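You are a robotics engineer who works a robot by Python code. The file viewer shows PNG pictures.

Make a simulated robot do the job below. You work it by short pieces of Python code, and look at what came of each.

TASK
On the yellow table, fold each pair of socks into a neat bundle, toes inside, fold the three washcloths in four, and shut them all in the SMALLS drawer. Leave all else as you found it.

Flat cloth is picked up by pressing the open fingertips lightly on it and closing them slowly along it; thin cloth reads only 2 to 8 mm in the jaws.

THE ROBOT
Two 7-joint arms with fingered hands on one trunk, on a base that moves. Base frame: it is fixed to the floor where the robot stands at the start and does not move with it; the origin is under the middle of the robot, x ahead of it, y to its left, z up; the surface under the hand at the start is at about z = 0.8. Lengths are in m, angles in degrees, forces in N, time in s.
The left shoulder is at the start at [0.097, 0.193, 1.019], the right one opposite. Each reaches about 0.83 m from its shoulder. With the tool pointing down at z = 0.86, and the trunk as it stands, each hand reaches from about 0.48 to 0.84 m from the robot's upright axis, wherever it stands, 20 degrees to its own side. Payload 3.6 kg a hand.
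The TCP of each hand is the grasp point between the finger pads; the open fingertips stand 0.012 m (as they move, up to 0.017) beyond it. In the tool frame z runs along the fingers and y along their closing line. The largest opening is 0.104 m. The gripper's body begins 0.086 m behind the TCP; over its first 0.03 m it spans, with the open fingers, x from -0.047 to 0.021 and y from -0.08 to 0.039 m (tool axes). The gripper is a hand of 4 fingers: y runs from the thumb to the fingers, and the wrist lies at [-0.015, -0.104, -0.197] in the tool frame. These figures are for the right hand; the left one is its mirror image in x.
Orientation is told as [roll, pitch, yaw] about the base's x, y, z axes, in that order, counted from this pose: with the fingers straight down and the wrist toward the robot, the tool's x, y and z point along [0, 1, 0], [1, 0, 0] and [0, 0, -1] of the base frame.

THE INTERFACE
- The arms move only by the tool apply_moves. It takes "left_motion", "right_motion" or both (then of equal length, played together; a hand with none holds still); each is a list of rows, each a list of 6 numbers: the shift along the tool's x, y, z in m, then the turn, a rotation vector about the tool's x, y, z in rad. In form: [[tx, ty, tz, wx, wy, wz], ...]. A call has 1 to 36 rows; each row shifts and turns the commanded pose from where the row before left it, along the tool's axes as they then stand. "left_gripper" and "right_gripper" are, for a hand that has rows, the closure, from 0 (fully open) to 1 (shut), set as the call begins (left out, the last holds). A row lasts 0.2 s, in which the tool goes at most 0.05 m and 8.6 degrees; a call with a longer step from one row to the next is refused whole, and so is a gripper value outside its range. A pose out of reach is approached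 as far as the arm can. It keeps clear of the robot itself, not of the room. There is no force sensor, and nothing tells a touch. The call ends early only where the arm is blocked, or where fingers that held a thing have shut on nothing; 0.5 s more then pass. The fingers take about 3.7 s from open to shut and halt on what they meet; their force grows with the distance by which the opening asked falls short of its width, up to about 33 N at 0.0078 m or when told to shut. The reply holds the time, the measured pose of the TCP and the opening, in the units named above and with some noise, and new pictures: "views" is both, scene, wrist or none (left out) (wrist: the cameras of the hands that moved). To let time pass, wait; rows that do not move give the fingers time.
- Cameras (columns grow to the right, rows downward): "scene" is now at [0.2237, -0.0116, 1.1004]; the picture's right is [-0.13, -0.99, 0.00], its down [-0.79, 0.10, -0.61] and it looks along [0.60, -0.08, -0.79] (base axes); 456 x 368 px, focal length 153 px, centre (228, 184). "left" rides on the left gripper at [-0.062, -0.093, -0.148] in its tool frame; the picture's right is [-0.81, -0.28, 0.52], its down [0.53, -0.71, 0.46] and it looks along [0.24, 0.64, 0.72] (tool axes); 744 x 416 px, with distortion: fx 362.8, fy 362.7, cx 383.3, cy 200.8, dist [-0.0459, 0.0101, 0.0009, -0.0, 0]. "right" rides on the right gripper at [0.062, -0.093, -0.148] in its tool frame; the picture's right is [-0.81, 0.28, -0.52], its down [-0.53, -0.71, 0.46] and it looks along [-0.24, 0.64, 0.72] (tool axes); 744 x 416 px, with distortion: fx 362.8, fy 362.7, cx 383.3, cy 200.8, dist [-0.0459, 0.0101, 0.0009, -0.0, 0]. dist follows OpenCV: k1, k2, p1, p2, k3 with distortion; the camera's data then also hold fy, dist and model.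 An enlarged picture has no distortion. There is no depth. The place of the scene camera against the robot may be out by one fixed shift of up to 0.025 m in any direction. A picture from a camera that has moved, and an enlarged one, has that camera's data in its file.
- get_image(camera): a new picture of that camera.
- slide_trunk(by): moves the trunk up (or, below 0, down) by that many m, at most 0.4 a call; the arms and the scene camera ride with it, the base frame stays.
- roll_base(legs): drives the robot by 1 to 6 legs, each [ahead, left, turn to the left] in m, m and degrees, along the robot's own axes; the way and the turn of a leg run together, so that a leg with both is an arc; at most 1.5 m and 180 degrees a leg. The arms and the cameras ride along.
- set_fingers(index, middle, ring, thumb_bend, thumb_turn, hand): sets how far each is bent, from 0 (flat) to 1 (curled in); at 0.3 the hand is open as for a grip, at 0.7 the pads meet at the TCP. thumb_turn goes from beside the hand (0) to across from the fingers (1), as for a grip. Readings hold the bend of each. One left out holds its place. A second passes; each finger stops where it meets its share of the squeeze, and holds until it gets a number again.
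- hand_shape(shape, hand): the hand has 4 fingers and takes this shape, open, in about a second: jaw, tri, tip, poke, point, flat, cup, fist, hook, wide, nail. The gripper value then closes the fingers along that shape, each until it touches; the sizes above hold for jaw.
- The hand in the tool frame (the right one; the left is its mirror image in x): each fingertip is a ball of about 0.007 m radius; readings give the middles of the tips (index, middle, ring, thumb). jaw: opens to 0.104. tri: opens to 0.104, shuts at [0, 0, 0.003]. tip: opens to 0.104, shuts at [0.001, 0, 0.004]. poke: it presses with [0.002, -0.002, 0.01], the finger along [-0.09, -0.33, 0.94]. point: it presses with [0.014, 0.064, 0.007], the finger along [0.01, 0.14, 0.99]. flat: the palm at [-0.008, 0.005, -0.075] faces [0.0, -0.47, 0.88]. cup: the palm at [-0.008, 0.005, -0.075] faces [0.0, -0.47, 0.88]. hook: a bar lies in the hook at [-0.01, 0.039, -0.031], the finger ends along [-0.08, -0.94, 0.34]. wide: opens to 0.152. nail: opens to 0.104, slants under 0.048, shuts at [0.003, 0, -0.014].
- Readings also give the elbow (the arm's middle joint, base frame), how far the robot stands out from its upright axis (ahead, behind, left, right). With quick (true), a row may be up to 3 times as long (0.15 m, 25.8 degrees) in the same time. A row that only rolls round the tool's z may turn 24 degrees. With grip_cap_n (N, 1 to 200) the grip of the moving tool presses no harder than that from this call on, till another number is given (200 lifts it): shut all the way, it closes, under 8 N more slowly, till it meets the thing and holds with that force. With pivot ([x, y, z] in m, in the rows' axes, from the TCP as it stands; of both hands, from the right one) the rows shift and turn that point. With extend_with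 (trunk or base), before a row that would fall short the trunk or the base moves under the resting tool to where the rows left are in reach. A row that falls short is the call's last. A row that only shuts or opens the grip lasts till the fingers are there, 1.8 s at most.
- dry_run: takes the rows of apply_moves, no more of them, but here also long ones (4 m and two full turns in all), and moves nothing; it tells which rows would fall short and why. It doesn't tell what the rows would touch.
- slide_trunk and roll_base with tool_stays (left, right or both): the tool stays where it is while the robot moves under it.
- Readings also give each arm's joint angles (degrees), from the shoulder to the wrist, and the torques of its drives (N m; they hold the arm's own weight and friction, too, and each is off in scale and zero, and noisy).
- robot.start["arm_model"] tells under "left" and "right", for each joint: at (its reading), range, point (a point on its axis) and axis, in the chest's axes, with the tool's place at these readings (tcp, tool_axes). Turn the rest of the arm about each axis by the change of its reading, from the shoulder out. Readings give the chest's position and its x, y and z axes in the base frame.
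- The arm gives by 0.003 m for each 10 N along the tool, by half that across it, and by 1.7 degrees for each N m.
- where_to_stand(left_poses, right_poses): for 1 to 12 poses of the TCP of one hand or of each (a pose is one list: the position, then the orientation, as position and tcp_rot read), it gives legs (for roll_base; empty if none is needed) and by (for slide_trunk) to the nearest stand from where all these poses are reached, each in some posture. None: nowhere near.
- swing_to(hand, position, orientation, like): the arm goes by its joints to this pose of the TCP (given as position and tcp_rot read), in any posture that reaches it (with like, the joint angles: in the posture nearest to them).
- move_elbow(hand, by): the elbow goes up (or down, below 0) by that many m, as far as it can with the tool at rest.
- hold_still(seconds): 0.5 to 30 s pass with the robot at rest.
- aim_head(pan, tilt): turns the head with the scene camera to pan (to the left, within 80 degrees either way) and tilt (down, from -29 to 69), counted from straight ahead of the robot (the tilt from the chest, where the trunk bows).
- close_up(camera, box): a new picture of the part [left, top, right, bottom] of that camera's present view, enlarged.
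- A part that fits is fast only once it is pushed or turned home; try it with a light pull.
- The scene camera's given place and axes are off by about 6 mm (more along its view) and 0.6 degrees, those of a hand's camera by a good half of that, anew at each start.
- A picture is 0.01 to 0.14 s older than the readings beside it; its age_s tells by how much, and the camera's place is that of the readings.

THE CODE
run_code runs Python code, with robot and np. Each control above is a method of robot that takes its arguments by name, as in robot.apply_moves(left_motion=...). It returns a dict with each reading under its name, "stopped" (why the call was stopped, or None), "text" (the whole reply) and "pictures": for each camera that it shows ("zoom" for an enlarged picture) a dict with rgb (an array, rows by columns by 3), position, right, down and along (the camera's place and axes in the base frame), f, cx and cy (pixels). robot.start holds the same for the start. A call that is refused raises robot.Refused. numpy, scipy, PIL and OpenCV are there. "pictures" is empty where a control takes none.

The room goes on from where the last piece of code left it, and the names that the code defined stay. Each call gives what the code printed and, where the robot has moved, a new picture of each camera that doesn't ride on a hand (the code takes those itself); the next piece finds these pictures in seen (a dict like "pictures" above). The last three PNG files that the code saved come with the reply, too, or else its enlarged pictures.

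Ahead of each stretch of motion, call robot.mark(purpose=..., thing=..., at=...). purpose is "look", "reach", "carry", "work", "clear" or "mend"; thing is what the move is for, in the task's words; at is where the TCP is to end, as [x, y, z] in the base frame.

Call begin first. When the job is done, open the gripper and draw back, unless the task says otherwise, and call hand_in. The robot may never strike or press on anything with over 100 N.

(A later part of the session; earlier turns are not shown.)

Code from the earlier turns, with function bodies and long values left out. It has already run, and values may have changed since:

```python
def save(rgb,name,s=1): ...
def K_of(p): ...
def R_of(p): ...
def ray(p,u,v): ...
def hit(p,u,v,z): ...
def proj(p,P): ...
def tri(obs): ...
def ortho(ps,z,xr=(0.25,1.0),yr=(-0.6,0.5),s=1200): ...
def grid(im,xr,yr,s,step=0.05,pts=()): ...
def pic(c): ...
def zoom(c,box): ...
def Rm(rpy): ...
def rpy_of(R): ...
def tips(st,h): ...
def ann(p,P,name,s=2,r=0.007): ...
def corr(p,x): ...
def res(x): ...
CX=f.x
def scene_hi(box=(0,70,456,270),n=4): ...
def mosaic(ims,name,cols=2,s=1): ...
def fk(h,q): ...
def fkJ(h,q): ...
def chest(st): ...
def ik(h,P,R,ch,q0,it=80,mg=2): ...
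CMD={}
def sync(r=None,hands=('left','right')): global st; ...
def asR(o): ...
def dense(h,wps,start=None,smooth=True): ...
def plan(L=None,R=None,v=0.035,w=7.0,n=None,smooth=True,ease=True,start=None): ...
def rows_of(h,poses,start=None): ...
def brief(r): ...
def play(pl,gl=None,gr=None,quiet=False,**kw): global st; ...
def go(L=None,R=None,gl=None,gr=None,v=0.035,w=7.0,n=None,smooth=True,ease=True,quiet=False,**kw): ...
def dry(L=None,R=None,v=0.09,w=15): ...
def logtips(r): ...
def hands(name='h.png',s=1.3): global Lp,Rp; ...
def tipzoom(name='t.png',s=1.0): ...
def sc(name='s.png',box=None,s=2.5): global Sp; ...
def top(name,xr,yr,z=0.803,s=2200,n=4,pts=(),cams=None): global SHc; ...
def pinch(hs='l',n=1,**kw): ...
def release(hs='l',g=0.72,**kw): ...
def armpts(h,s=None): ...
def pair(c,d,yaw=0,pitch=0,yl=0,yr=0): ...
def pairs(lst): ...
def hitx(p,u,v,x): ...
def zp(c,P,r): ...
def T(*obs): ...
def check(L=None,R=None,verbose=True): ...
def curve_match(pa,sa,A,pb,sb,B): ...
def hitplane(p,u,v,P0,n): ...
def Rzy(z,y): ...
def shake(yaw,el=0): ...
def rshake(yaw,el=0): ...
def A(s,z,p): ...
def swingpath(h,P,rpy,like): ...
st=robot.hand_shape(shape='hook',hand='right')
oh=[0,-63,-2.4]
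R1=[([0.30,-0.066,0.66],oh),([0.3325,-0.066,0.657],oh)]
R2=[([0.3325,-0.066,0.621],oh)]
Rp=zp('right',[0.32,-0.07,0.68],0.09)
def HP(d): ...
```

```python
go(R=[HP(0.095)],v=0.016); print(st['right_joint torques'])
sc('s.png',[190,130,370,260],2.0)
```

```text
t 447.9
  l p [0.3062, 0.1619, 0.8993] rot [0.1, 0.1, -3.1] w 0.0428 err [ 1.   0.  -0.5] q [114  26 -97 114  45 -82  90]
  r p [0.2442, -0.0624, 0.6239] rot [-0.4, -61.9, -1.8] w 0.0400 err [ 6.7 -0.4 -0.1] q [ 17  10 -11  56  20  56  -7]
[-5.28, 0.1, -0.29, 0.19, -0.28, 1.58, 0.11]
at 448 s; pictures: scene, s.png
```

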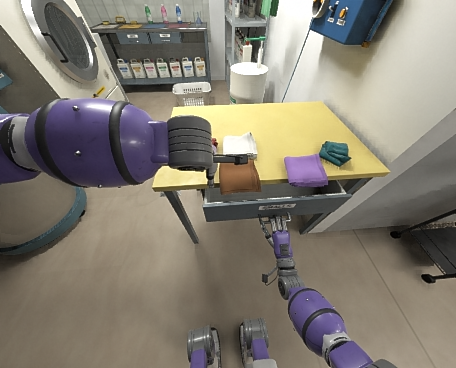

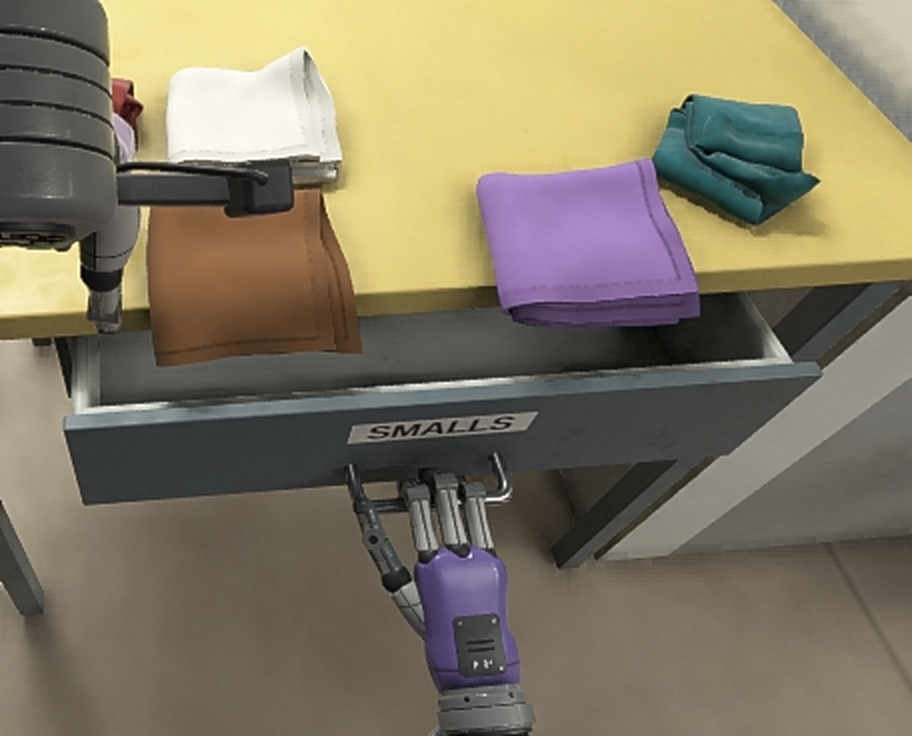

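```python
robot.mark(purpose='work',thing='SMALLS drawer',at=HP(0.29))
for d,v in ((0.21,0.022),(0.24,0.012),(0.265,0.01),(0.29,0.01)):
    go(R=[HP(d)],v=v,quiet=True,ease=(d==0.21))
    e=(np.array(st['right_position'])-CMD['right'][0])*1000
    print(d,e.round(1),st['right_tcp_rot'],st['right_bend'],st['right_elbow'])
    if e[0]>9.5: break
sc('s.png',None,2.4)
```

```text
0.21 [ 6.9 -0.3  0. ] [-0.4, -61.9, -1.8] [0.6, 0.53, 0.58, 0.78, 0.13] [-0.239, -0.084, 0.875]
0.24 [ 7.3 -0.9 -0.2] [-0.4, -61.9, -1.8] [0.59, 0.53, 0.58, 0.78, 0.13] [-0.255, -0.084, 0.882]
0.265 [ 6.7 -0.7 -0.2] [-0.4, -62.0, -1.7] [0.59, 0.53, 0.58, 0.78, 0.13] [-0.268, -0.083, 0.888]
0.29 [ 6.9 -0.6 -0.3] [-0.5, -62.0, -1.7] [0.59, 0.53, 0.58, 0.78, 0.13] [-0.279, -0.082, 0.894]
at 453 s; pictures: scene, s.png
```

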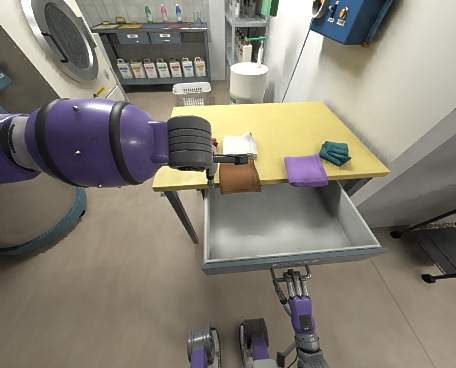

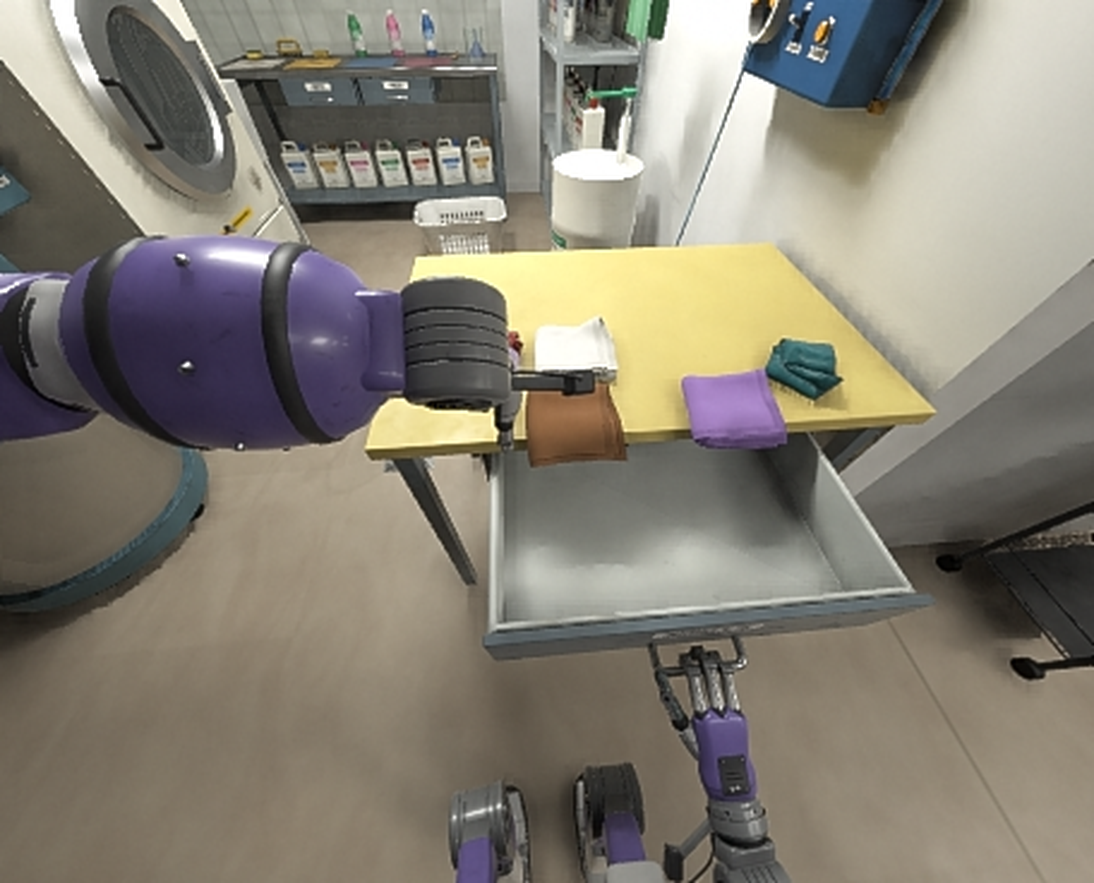

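```python
Z=corr(zoom('scene',[190,160,400,290]),CX); save(Z['rgb'],'z.png',2.4)
s_=2.4
print('front top L,R',hit(Sp,484/s_,640/s_,0.76).round(3),hit(Sp,932/s_,597/s_,0.76).round(3))
print('inner rim nearL,nearR,farR,farL',[hit(Sp,u/s_,v/s_,0.752).round(3) for u,v in [(502,622),(905,587),(822,455),(503,460)]])
for z in (0.645,0.655,0.665): print(z,'floor right',[hit(Sp,u/s_,v/s_,z).round(3) for u,v in [(845,590),(805,520),(770,460)]])
robot.mark(purpose='clear',thing='SMALLS drawer',at=[0.03,-0.06,0.68])
P=np.array(st['right_position'])
go(R=[[P[0]+0.002,P[1],0.626],[P[0]+0.002,P[1],0.66]],v=0.014,smooth=False)
print(tips(st,'right').round(3))
```

```text
front top L,R [0.091 0.214 0.76 ] [ 0.07  -0.352  0.76 ]
inner rim nearL,nearR,farR,farL [array([0.109, 0.192, 0.752]), array([ 0.087, -0.334,  0.752]), array([ 0.297, -0.344,  0.752]), array([0.351, 0.179, 0.752])]
0.645 floor right [array([ 0.11 , -0.34 ,  0.645]), array([ 0.23 , -0.34 ,  0.645]), array([ 0.359, -0.34 ,  0.645])]
0.655 floor right [array([ 0.109, -0.332,  0.655]), array([ 0.226, -0.332,  0.655]), array([ 0.353, -0.332,  0.655])]
0.665 floor right [array([ 0.107, -0.324,  0.665]), array([ 0.223, -0.324,  0.665]), array([ 0.347, -0.324,  0.665])]
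t 454.4
  l p [0.3052, 0.162, 0.8999] rot [0.1, 0.1, -3.1] w 0.0428 err [0.  0.1 0.1] q [114  26 -97 114  45 -82  90]
  r p [0.0504, -0.0548, 0.66] rot [-0.2, -62.9, -2.3] w 0.0400 err [-1.  -0.4  0. ] q [-13  12 -11  76  21  68 -10]
[[ 0.05  -0.046  0.698]
 [ 0.058 -0.065  0.698]
 [ 0.05  -0.083  0.695]
 [ 0.037 -0.005  0.722]]
at 454 s; pictures: scene, z.png
```

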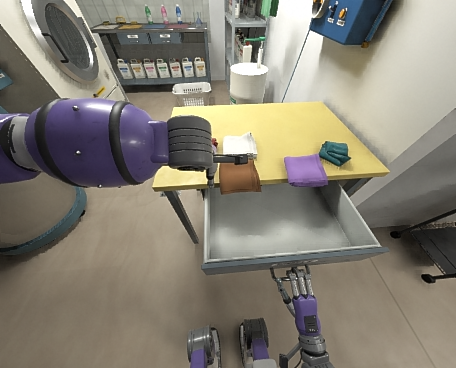

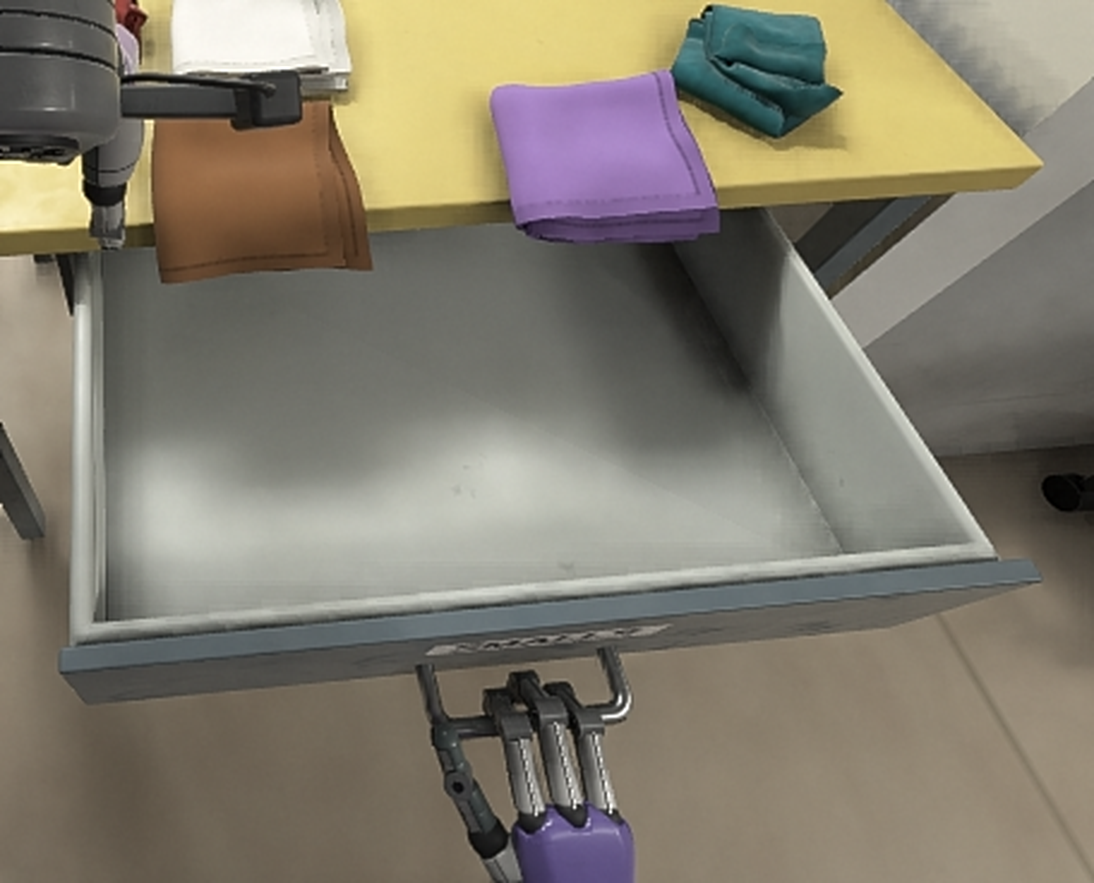

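```python
R=[([0.025,-0.06,0.70],[0,-60,-2]),([0.04,-0.06,0.80],[0,-52,-2]),([0.12,-0.02,0.84],[0,-50,-2])]
L=[([0.33,0.19,0.905],[0,0,-4]),([0.40,0.23,0.91],[0,-3,-6]),([0.46,0.24,0.91],[0,-5,-8])]
r=dry(L=L,R=R,v=0.03,w=8)
r2=dry(R=R+[([0.26,0.062,0.80],[0,-50,-2]),([0.368,0.062,0.797],[0,-50,-2]),([0.345,0.062,0.83],[0,-50,-2]),([0.27,0.09,0.87],[0,-45,-2]),([0.30,0.095,0.77],[0,-30,-2]),([0.235,0.095,0.68],[0,-25,-2])],v=0.04,w=8)
if 'every row' in r['text']:
    robot.mark(purpose='reach',thing='brown washcloth',at=[0.26,0.062,0.80])
    go(L=L,R=R,v=0.032,quiet=True)
    st=robot.hand_shape(shape='jaw',hand='right')
    go(R=[([0.21,0.04,0.82],[0,-50,-2]),([0.265,0.062,0.80],[0,-50,-2])],v=0.03,gr=0.15); print(st['right_elbow'],tips(st,'right').round(3))
    hands(); sc('s.png',[170,130,330,250],2.0)
```

```text
9 rows: every row is in reach
left fingertips at the last pose, as now bent (base frame): [[0.488, 0.23, 0.909], [0.49, 0.247, 0.909], [0.492, 0.263, 0.913], [0.431, 0.244, 0.905]]
right fingertips at the last pose, as now bent (base frame): [[0.128, -0.013, 0.876], [0.135, -0.031, 0.874], [0.127, -0.049, 0.873], [0.12, 0.029, 0.903]]
23 rows: every row is in reach
right fingertips at the last pose, as now bent (base frame): [[0.257, 0.102, 0.709], [0.263, 0.084, 0.704], [0.255, 0.066, 0.706], [0.262, 0.143, 0.738]]
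t 460.7
  l p [0.46, 0.24, 0.9102] rot [0.1, -5.1, -7.8] w 0.0428 err [0.  0.  0.2] q [115  31 -96  86  51 -56  61]
  r p [0.2642, 0.0623, 0.7996] rot [0.2, -50.1, -2.2] w 0.0847 err [-0.8  0.3 -0.4] q [  9  14 -28 116 101  33 -98]
[-0.203, -0.093, 0.864] [[0.3   0.067 0.836]
 [0.3   0.05  0.837]
 [0.296 0.035 0.839]
 [0.233 0.065 0.759]]
at 461 s; pictures: scene, h.png, s.png
```

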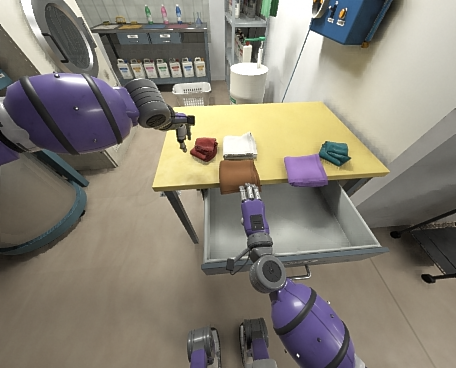

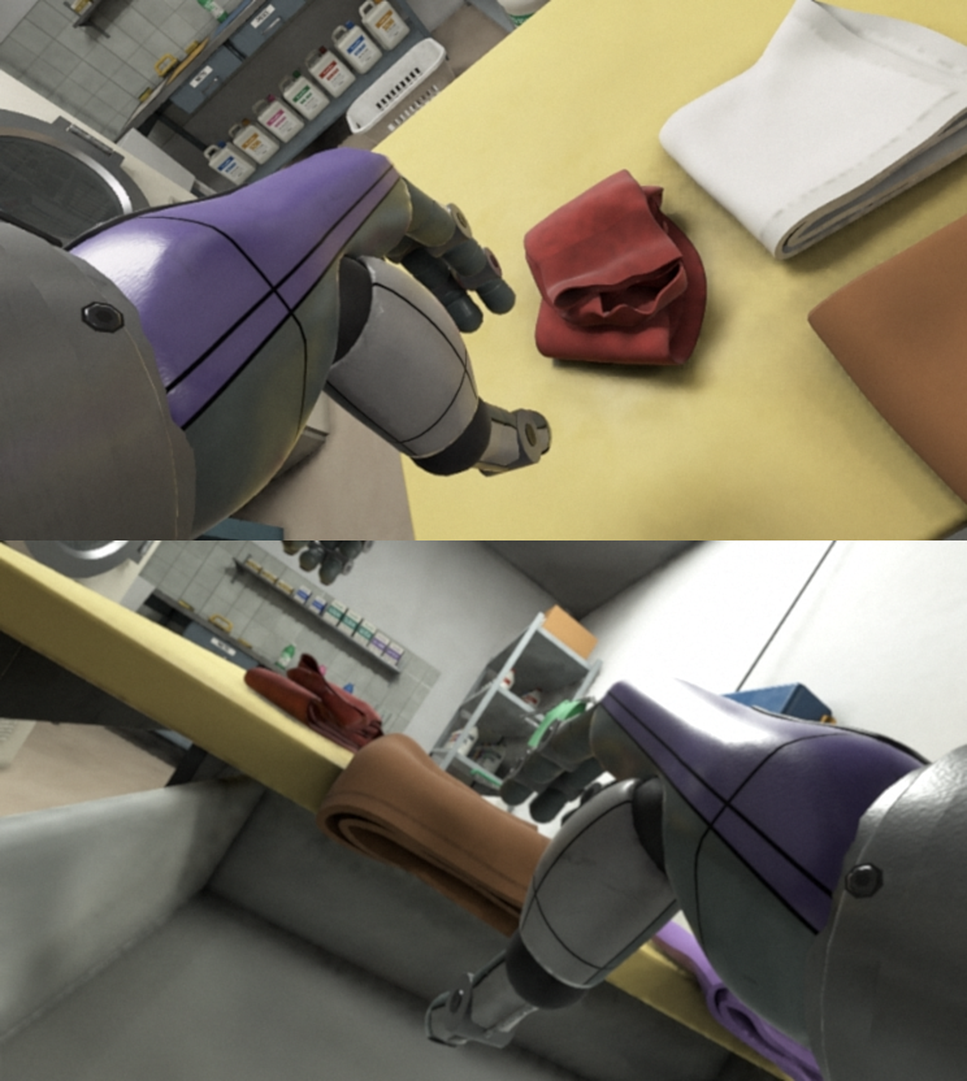

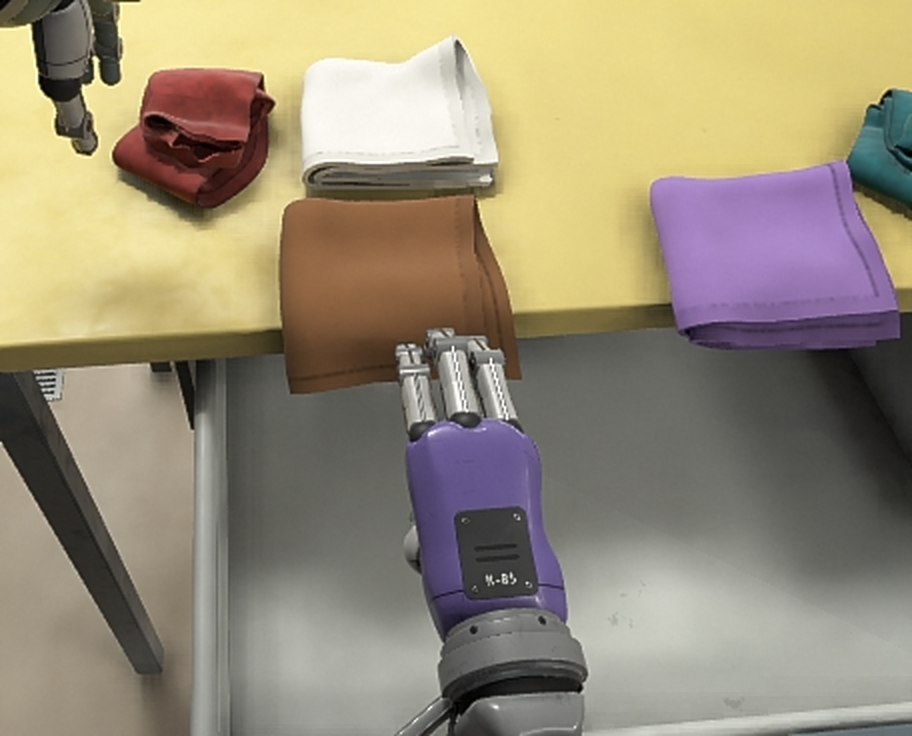

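```python
print(Rp['position'])
print('low edge',[hitx(Rp,u/1.3,(v-540)/1.3,0.312).round(3) for u,v in [(345,845),(440,890),(510,935)]])
print('top edge',[hitx(Rp,u/1.3,(v-540)/1.3,0.303).round(3) for u,v in [(335,808),(440,860),(520,905)]])
print('crest',[hitx(Rp,u/1.3,(v-540)/1.3,0.42).round(3) for u,v in [(400,735),(470,795),(540,835)]])
print('corner',T((Rp,1.3,318,822-540),(Sp,2,290,393)))
print('edge top/under',hitx(Rp,200/1.3,(675-540)/1.3,0.358).round(3),hitx(Rp,200/1.3,(750-540)/1.3,0.358).round(3))
for z in (0.645,0.655): print('back-left floor corner',hit(Rp,207/1.3,(888-540)/1.3,z).round(3))
def armclear(h,wps,xf=0.085,zf=0.762):
    ch=chest(st); q=np.array(st[h+'_joint angles']); out=[]
    pl=plan(*( (wps,None) if h=='left' else (None,wps)),0.03,6,ease=False)[h]
    m=[9,9,9]
    for P,Rr in pl:
        q,e,pts=ik(h,P,Rr,ch,q,it=30)
        S=np.linspace(pts[3],pts[5],12); rad=np.interp(np.linspace(0,1,12),[0,0.3,0.55,0.8,1],[0.055,0.05,0.068,0.055,0.05])
        d=lambda X: np.hypot(np.maximum(0,np.abs(X[...,0]-xf)-0.018),np.maximum(0,X[...,2]-zf))
        cam=P+Rr@np.array([0.062 if h=='right' else -0.062,-0.093,-0.148])
        Hd=np.linspace(pts[5],P+Rr@[0,-0.03,-0.08],6)
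        m=[min(m[0],(d(S)-rad).min()),min(m[1],d(cam)-0.025),min(m[2],(d(Hd)-0.045).min())]
    print('clear over drawer front: forearm %.3f camera %.3f hand %.3f'%tuple(m),'q',q.round(),'elbow',pts[3].round(2))
armclear('right',[([0.368,0.062,0.797],[0,-50,-2])])
armclear('right',[([0.345,0.062,0.83],[0,-50,-2]),([0.27,0.09,0.87],[0,-45,-2]),([0.30,0.095,0.77],[0,-30,-2]),([0.245,0.095,0.68],[0,-25,-2])])
```

```text
[0.0945 0.1304 0.8241]
low edge [array([0.312, 0.117, 0.776]), array([0.312, 0.068, 0.78 ]), array([0.312, 0.024, 0.777])]
top edge [array([0.303, 0.129, 0.79 ]), array([0.303, 0.078, 0.793]), array([0.303, 0.033, 0.794])]
crest [array([0.42 , 0.119, 0.835]), array([0.42 , 0.056, 0.826]), array([ 0.42 , -0.005,  0.829])]
corner (array([0.316, 0.134, 0.778]), array([2.3, 2.3]))
edge top/under [0.358 0.218 0.803] [0.358 0.2   0.772]
back-left floor corner [0.512 0.18  0.645]
back-left floor corner [0.489 0.177 0.655]
clear over drawer front: forearm 0.022 camera 0.038 hand 0.035 q [  26.   10.  -26.  101.  111.   30. -104.] elbow [-0.11 -0.08  0.85]
clear over drawer front: forearm 0.003 camera -0.012 hand -0.020 q [  15.   10.  -32.  105.  132.   43. -121.] elbow [-0.17 -0.07  0.85]
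at 461 s; pictures: none, as the robot has not moved
```

```python
def thumb_to_tcp(Tp,rpy,yt,zt=0.003):
    Rr=Rm(rpy); return np.array(Tp)-Rr@np.array([0,-yt,zt])
def edge_grip(Tp,rpy=[0,-50,-2],zlow=0.757,cap=16,yt_end=0.014):
    Tp=np.array(Tp,float)
    P1=thumb_to_tcp([Tp[0],Tp[1],zlow],rpy,0.058)
    go(R=[(list(P1),rpy)],v=0.022,gr=0.03,quiet=True)
    P2=thumb_to_tcp(Tp,rpy,0.058)
    go(R=[list(P2)],v=0.018,quiet=True)
    return Tp,rpy
robot.mark(purpose='reach',thing='brown washcloth',at=[0.345,0.062,0.825])
Tp,rg=edge_grip([0.337,0.064,0.808])
brief(st); print(tips(st,'right').round(3))
hands(); sc('s.png',[170,130,330,250],2.0)
```

```text
t 463.8
  l p [0.46, 0.24, 0.9102] rot [0.0, -5.1, -7.8] w 0.0428 err [0.  0.  0.2] q [115  31 -96  86  51 -56  61]
  r p [0.3711, 0.0624, 0.8545] rot [0.2, -50.0, -2.1] w 0.0959 err [-0.9 -0.4  0.1] q [  31   16  -30  111  127   40 -116]
[[0.41  0.068 0.896]
 [0.41  0.049 0.896]
 [0.408 0.034 0.899]
 [0.335 0.063 0.808]]
at 464 s; pictures: scene, h.png, s.png
```

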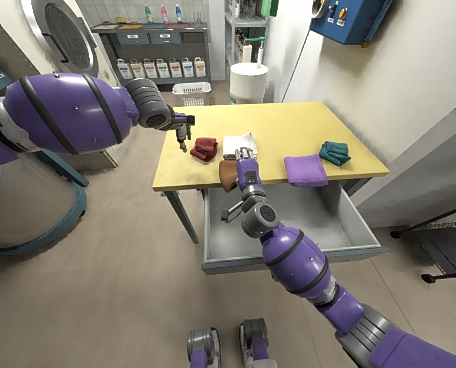

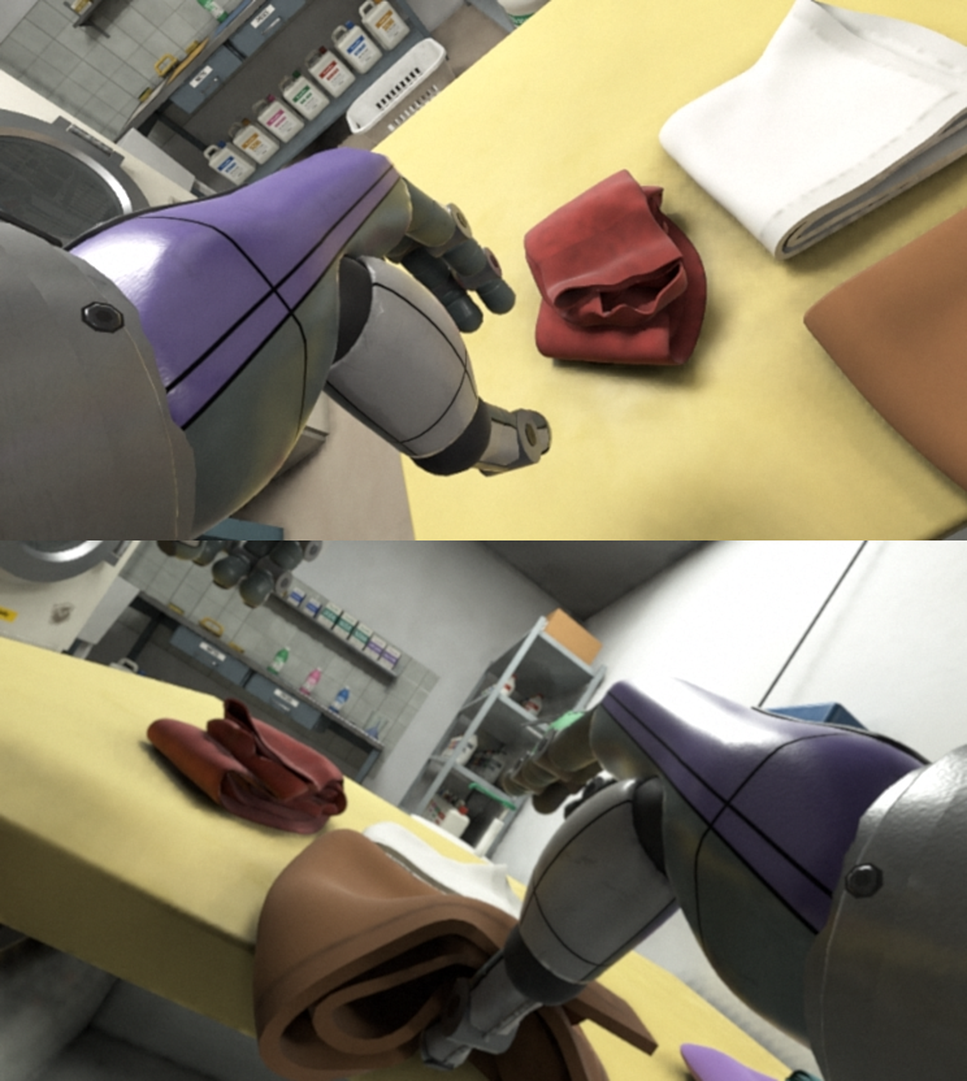

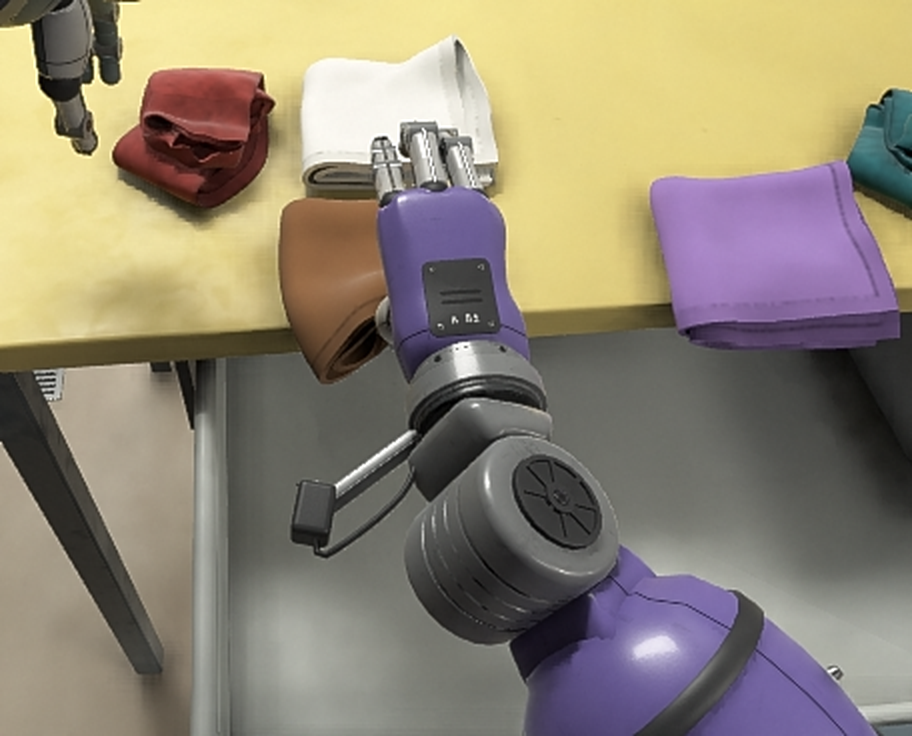

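```python
robot.mark(purpose='carry',thing='brown washcloth',at=[0.346,0.063,0.826])
P3=thumb_to_tcp([0.338,0.064,0.812],rg,0.016)
go(R=[list(P3)],n=13,ease=False,gr=1.0,grip_cap_n=14,quiet=True); logtips(st)
if st['right_grip_width']>0.016: pinch('r',quiet=True)
hands(); sc('s.png',[170,130,330,250],2.0)
```

```text
l w 0.0428 tips y [ 0.0287  0.0292  0.0291 -0.0296] z [0.0041 0.0034 0.0002 0.0027] bend [0.53, 0.54, 0.53, 0.54, 1.0]
   r w 0.0129 tips y [ 0.0132  0.0148  0.0117 -0.0175] z [0.0036 0.0048 0.0002 0.0046] bend [0.65, 0.65, 0.66, 0.64, 1.0]
at 468 s; pictures: scene, h.png, s.png
```

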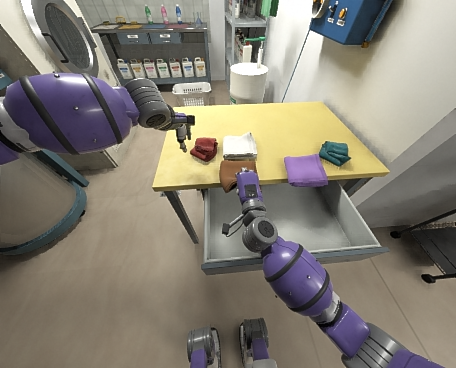

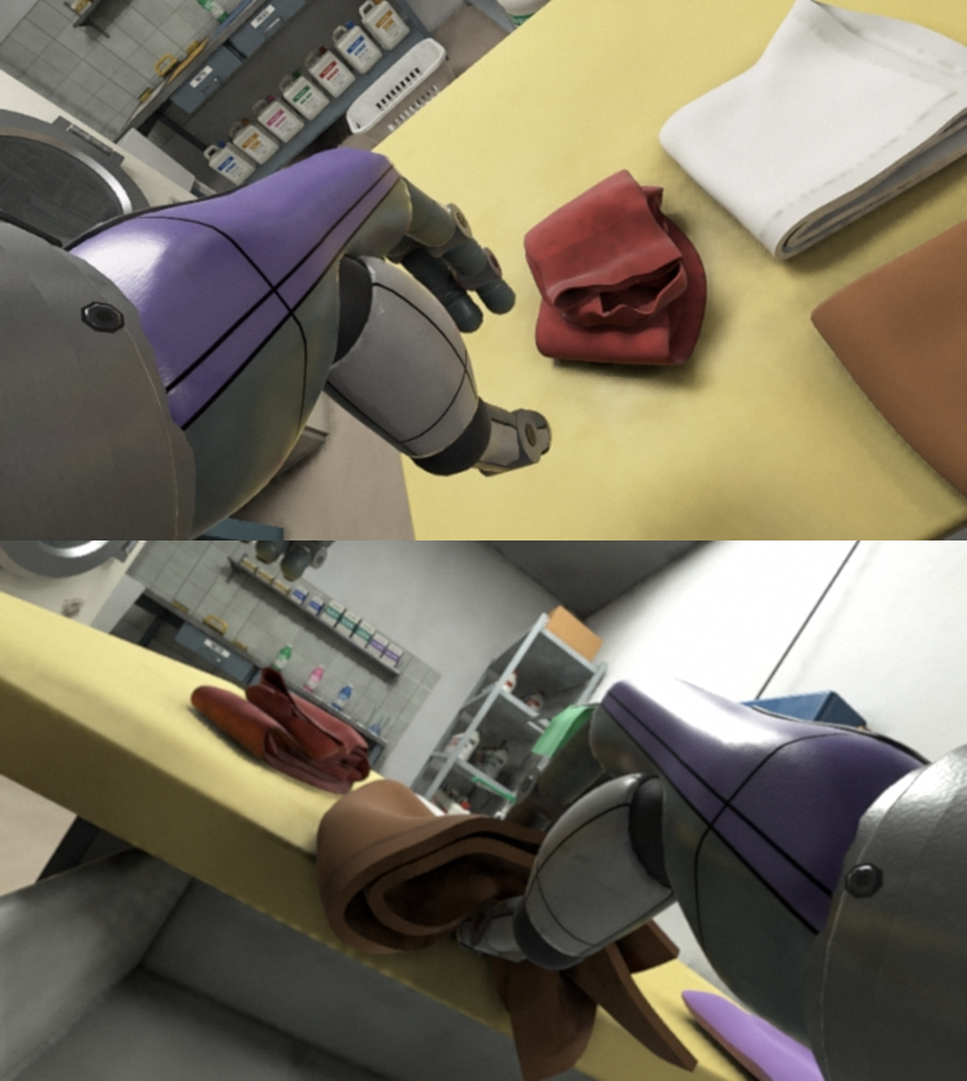

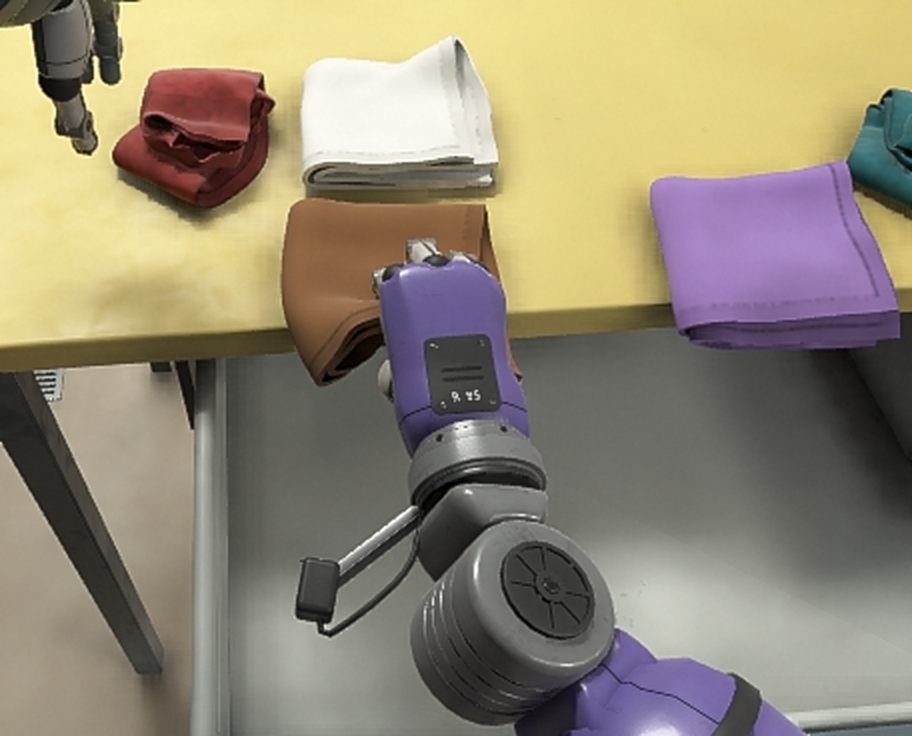

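```python
Wr=zoom('right',[230,190,550,416]); im=np.clip((Wr['rgb'].astype(float)/255)**0.55*290,0,255).astype(np.uint8); save(im,'w.png',1.7)
r=robot.get_image(camera='right'); print({k:r[k] for k in r if k.startswith('right_')})
```

```text
{}
at 468 s; pictures: w.png
```

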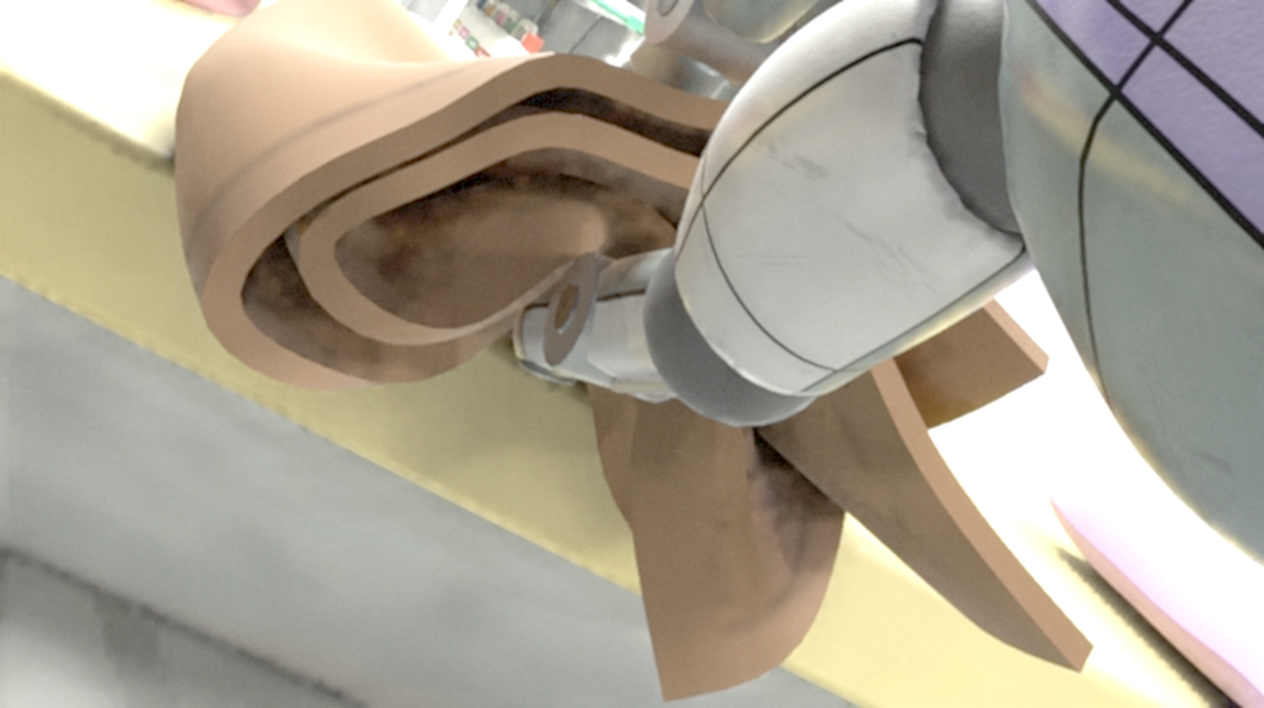

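```python
robot.mark(purpose='carry',thing='brown washcloth',at=[0.255,0.09,0.85])
go(R=[([0.335,0.066,0.862],[0,-50,-2]),([0.29,0.08,0.875],[0,-48,-2]),([0.255,0.09,0.855],[0,-45,-2])],v=0.02); logtips(st)
hands(); sc('s.png',[170,140,330,270],2.0)
```

```text
t 470.2
  l p [0.4601, 0.24, 0.9102] rot [0.0, -5.1, -7.8] w 0.0428 err [0.1 0.  0.2] q [115  31 -96  86  51 -56  61]
  r p [0.2547, 0.0902, 0.8546] rot [-0.3, -44.9, -1.7] w 0.0000 err [-0.3  0.2 -0.4] q [  15   16  -37  128  122   50 -122]
   l w 0.0428 tips y [ 0.0287  0.0292  0.0291 -0.0296] z [0.0041 0.0034 0.0002 0.0027] bend [0.53, 0.54, 0.53, 0.54, 1.0]
   r w 0.0 tips y [ 0.0062  0.0058  0.0013 -0.0161] z [0.0061 0.005  0.0019 0.0047] bend [0.68, 0.7, 0.71, 0.68, 1.0]
at 472 s; pictures: scene, h.png, s.png
```

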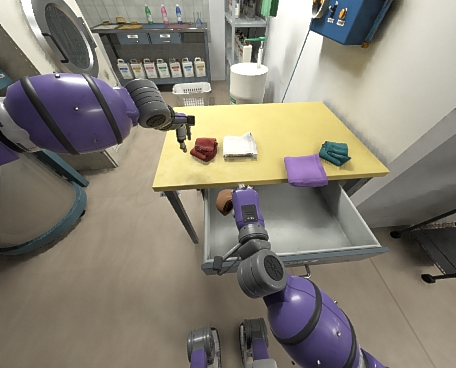

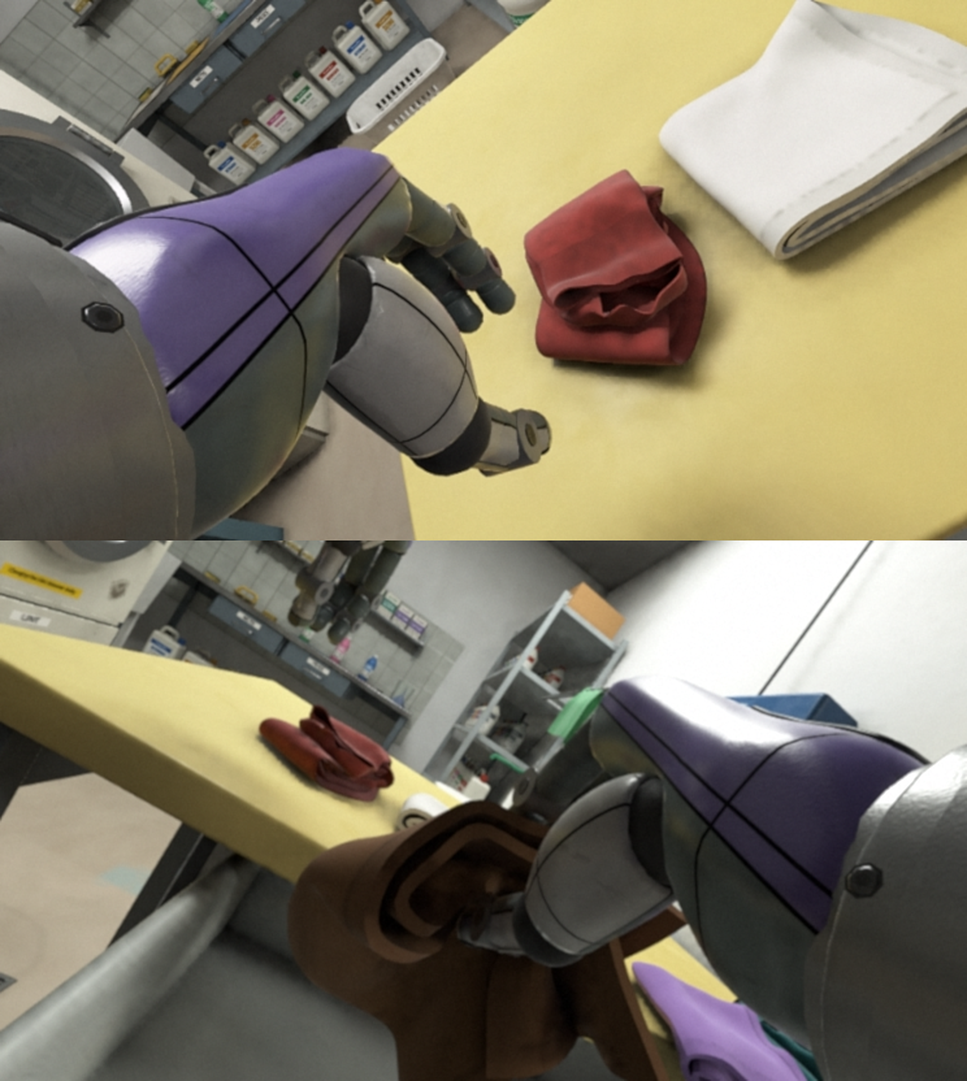

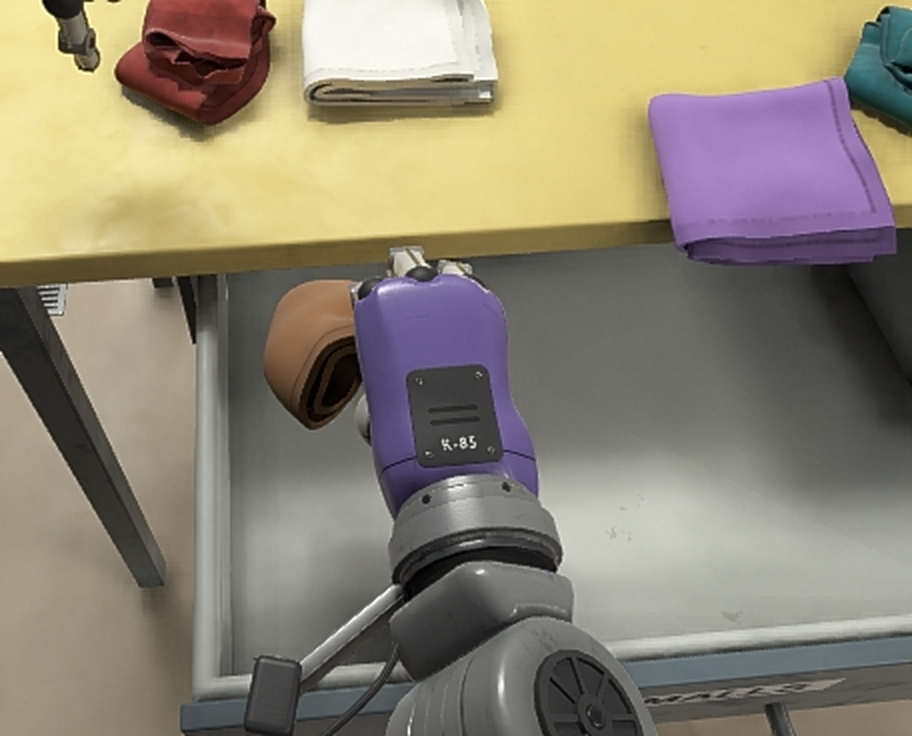

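```python
R=[([0.29,0.088,0.80],[0,-38,-2]),([0.31,0.088,0.762],[0,-30,-2]),([0.27,0.088,0.735],[0,-23,-2]),([0.225,0.088,0.705],[0,-16,-2]),([0.198,0.088,0.682],[0,-12,-2])]
armclear('right',R); r=dry(R=R,v=0.03,w=6)
```

```text
clear over drawer front: forearm 0.042 camera 0.020 hand -0.013 q [  16.   17.  -37.  115.  149.   60. -129.] elbow [-0.17 -0.11  0.86]
9 rows: every row is in reach
right fingertips at the last pose, as now bent (base frame): [[0.205, 0.096, 0.678], [0.204, 0.078, 0.678], [0.198, 0.06, 0.681], [0.183, 0.089, 0.675]]
at 472 s; pictures: scene
```

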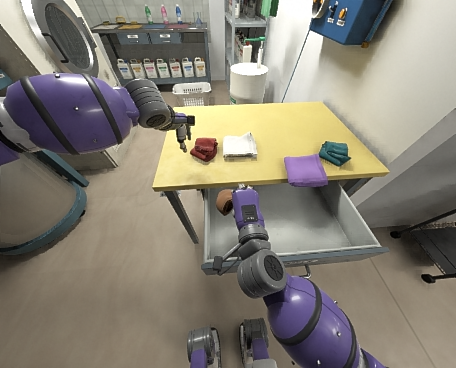

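```python
R=[([0.29,0.088,0.80],[0,-38,-2]),([0.315,0.088,0.762],[0,-32,-2]),([0.28,0.088,0.737],[0,-23,-2]),([0.24,0.088,0.71],[0,-15,-2]),([0.218,0.088,0.686],[0,-11,-2])]
robot.mark(purpose='carry',thing='brown washcloth',at=[0.218,0.088,0.686])
go(R=R,v=0.018,w=5); logtips(st)
hands(); sc('s.png',[170,160,330,290],2.0)
```

```text
t 475.2
  l p [0.46, 0.24, 0.9103] rot [0.0, -5.1, -7.8] w 0.0428 err [0.  0.  0.3] q [115  31 -96  86  51 -56  61]
  r p [0.2179, 0.0881, 0.6855] rot [0.0, -10.9, -2.0] w 0.0000 err [-0.1  0.1 -0.5] q [  20   16  -36  113  153   62 -131]
   l w 0.0428 tips y [ 0.0287  0.0292  0.0291 -0.0296] z [0.0041 0.0034 0.0002 0.0027] bend [0.53, 0.54, 0.53, 0.54, 1.0]
   r w 0.0 tips y [ 0.0048  0.0044 -0.0004 -0.0175] z [0.004  0.004  0.0004 0.0054] bend [0.7, 0.71, 0.72, 0.69, 1.0]
at 475 s; pictures: scene, h.png, s.png
```

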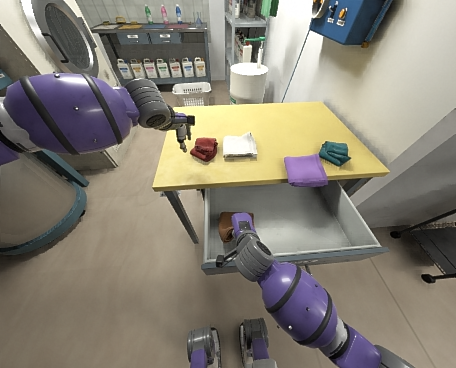

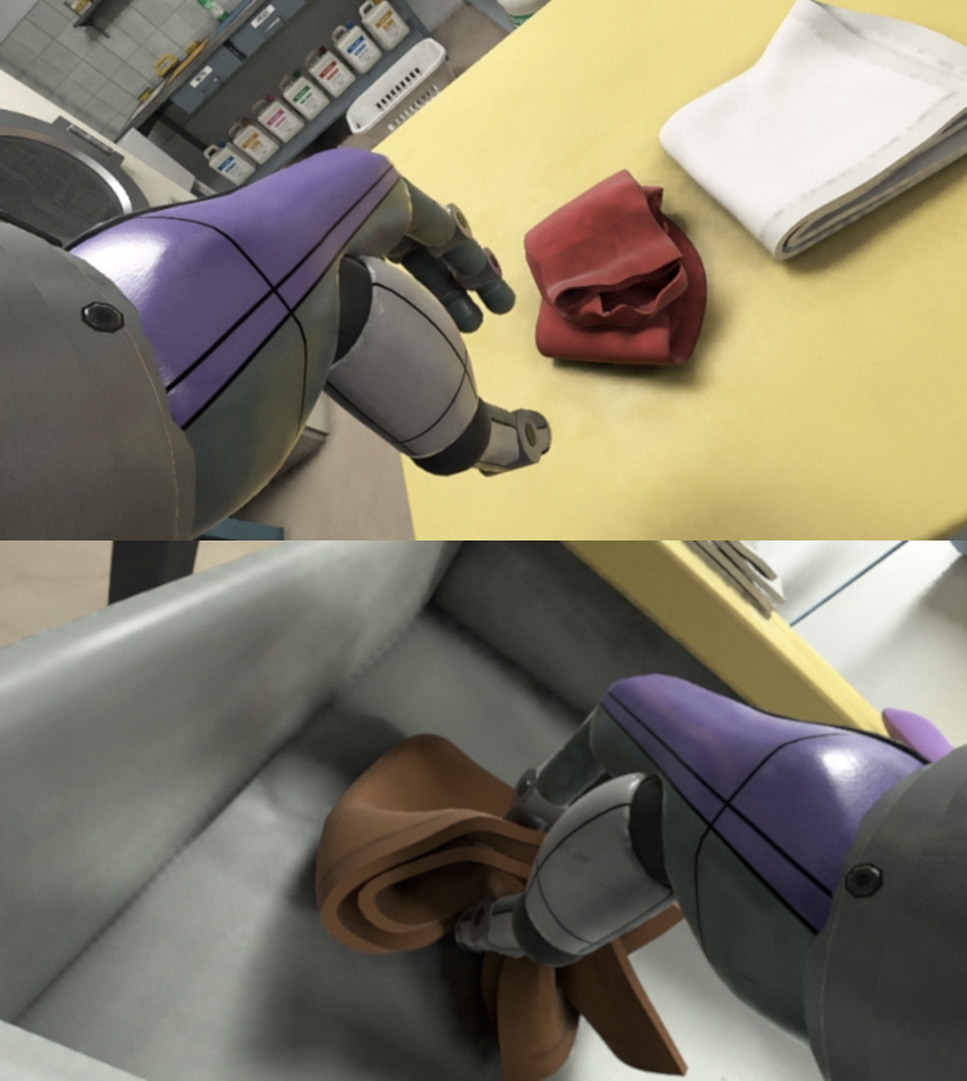

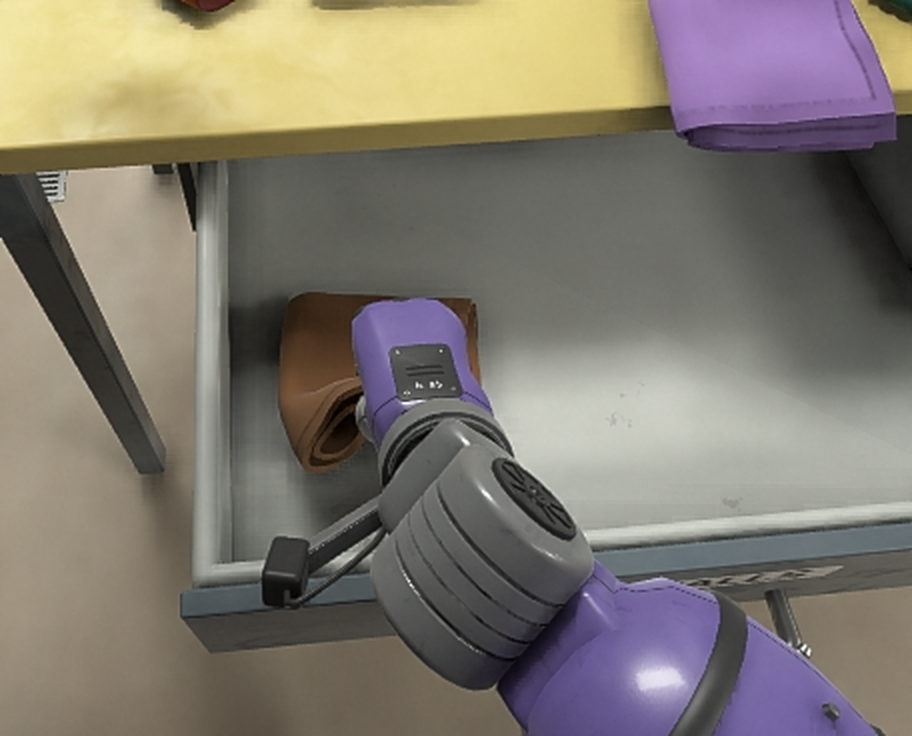

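```python
robot.mark(purpose='clear',thing='brown washcloth',at=[0.22,0.0,0.84])
release('r',0.2,quiet=True)
R=[([0.214,0.088,0.72],[0,-11,-2]),([0.215,0.06,0.80],[0,-20,-2]),([0.23,-0.05,0.84],[0,-38,-2])]
armclear('right',R)
go(R=R,v=0.028)
hands(); sc('s.png',[170,160,330,290],2.0)
```

```text
l w 0.0428 tips y [ 0.0287  0.0292  0.0291 -0.0296] z [0.0041 0.0034 0.0002 0.0027] bend [0.53, 0.54, 0.53, 0.54, 1.0]
   r w 0.0836 tips y [ 0.0487  0.0477  0.0486 -0.0491] z [0.0038 0.0044 0.0004 0.0032] bend [0.38, 0.38, 0.38, 0.38, 0.99]
clear over drawer front: forearm 0.069 camera 0.053 hand 0.019 q [   1.   38.  -15.  137.  144.   44. -116.] elbow [-0.21 -0.22  0.93]
t 479.1
  l p [0.46, 0.2401, 0.9099] rot [0.0, -5.1, -7.8] w 0.0428 err [ 0.   0.1 -0.1] q [115  31 -96  86  51 -56  61]
  r p [0.2301, -0.0499, 0.8393] rot [0.1, -37.9, -2.1] w 0.0834 err [ 0.1  0.1 -0.7] q [   1   37  -14  137  144   43 -117]
at 479 s; pictures: scene, h.png, s.png
```

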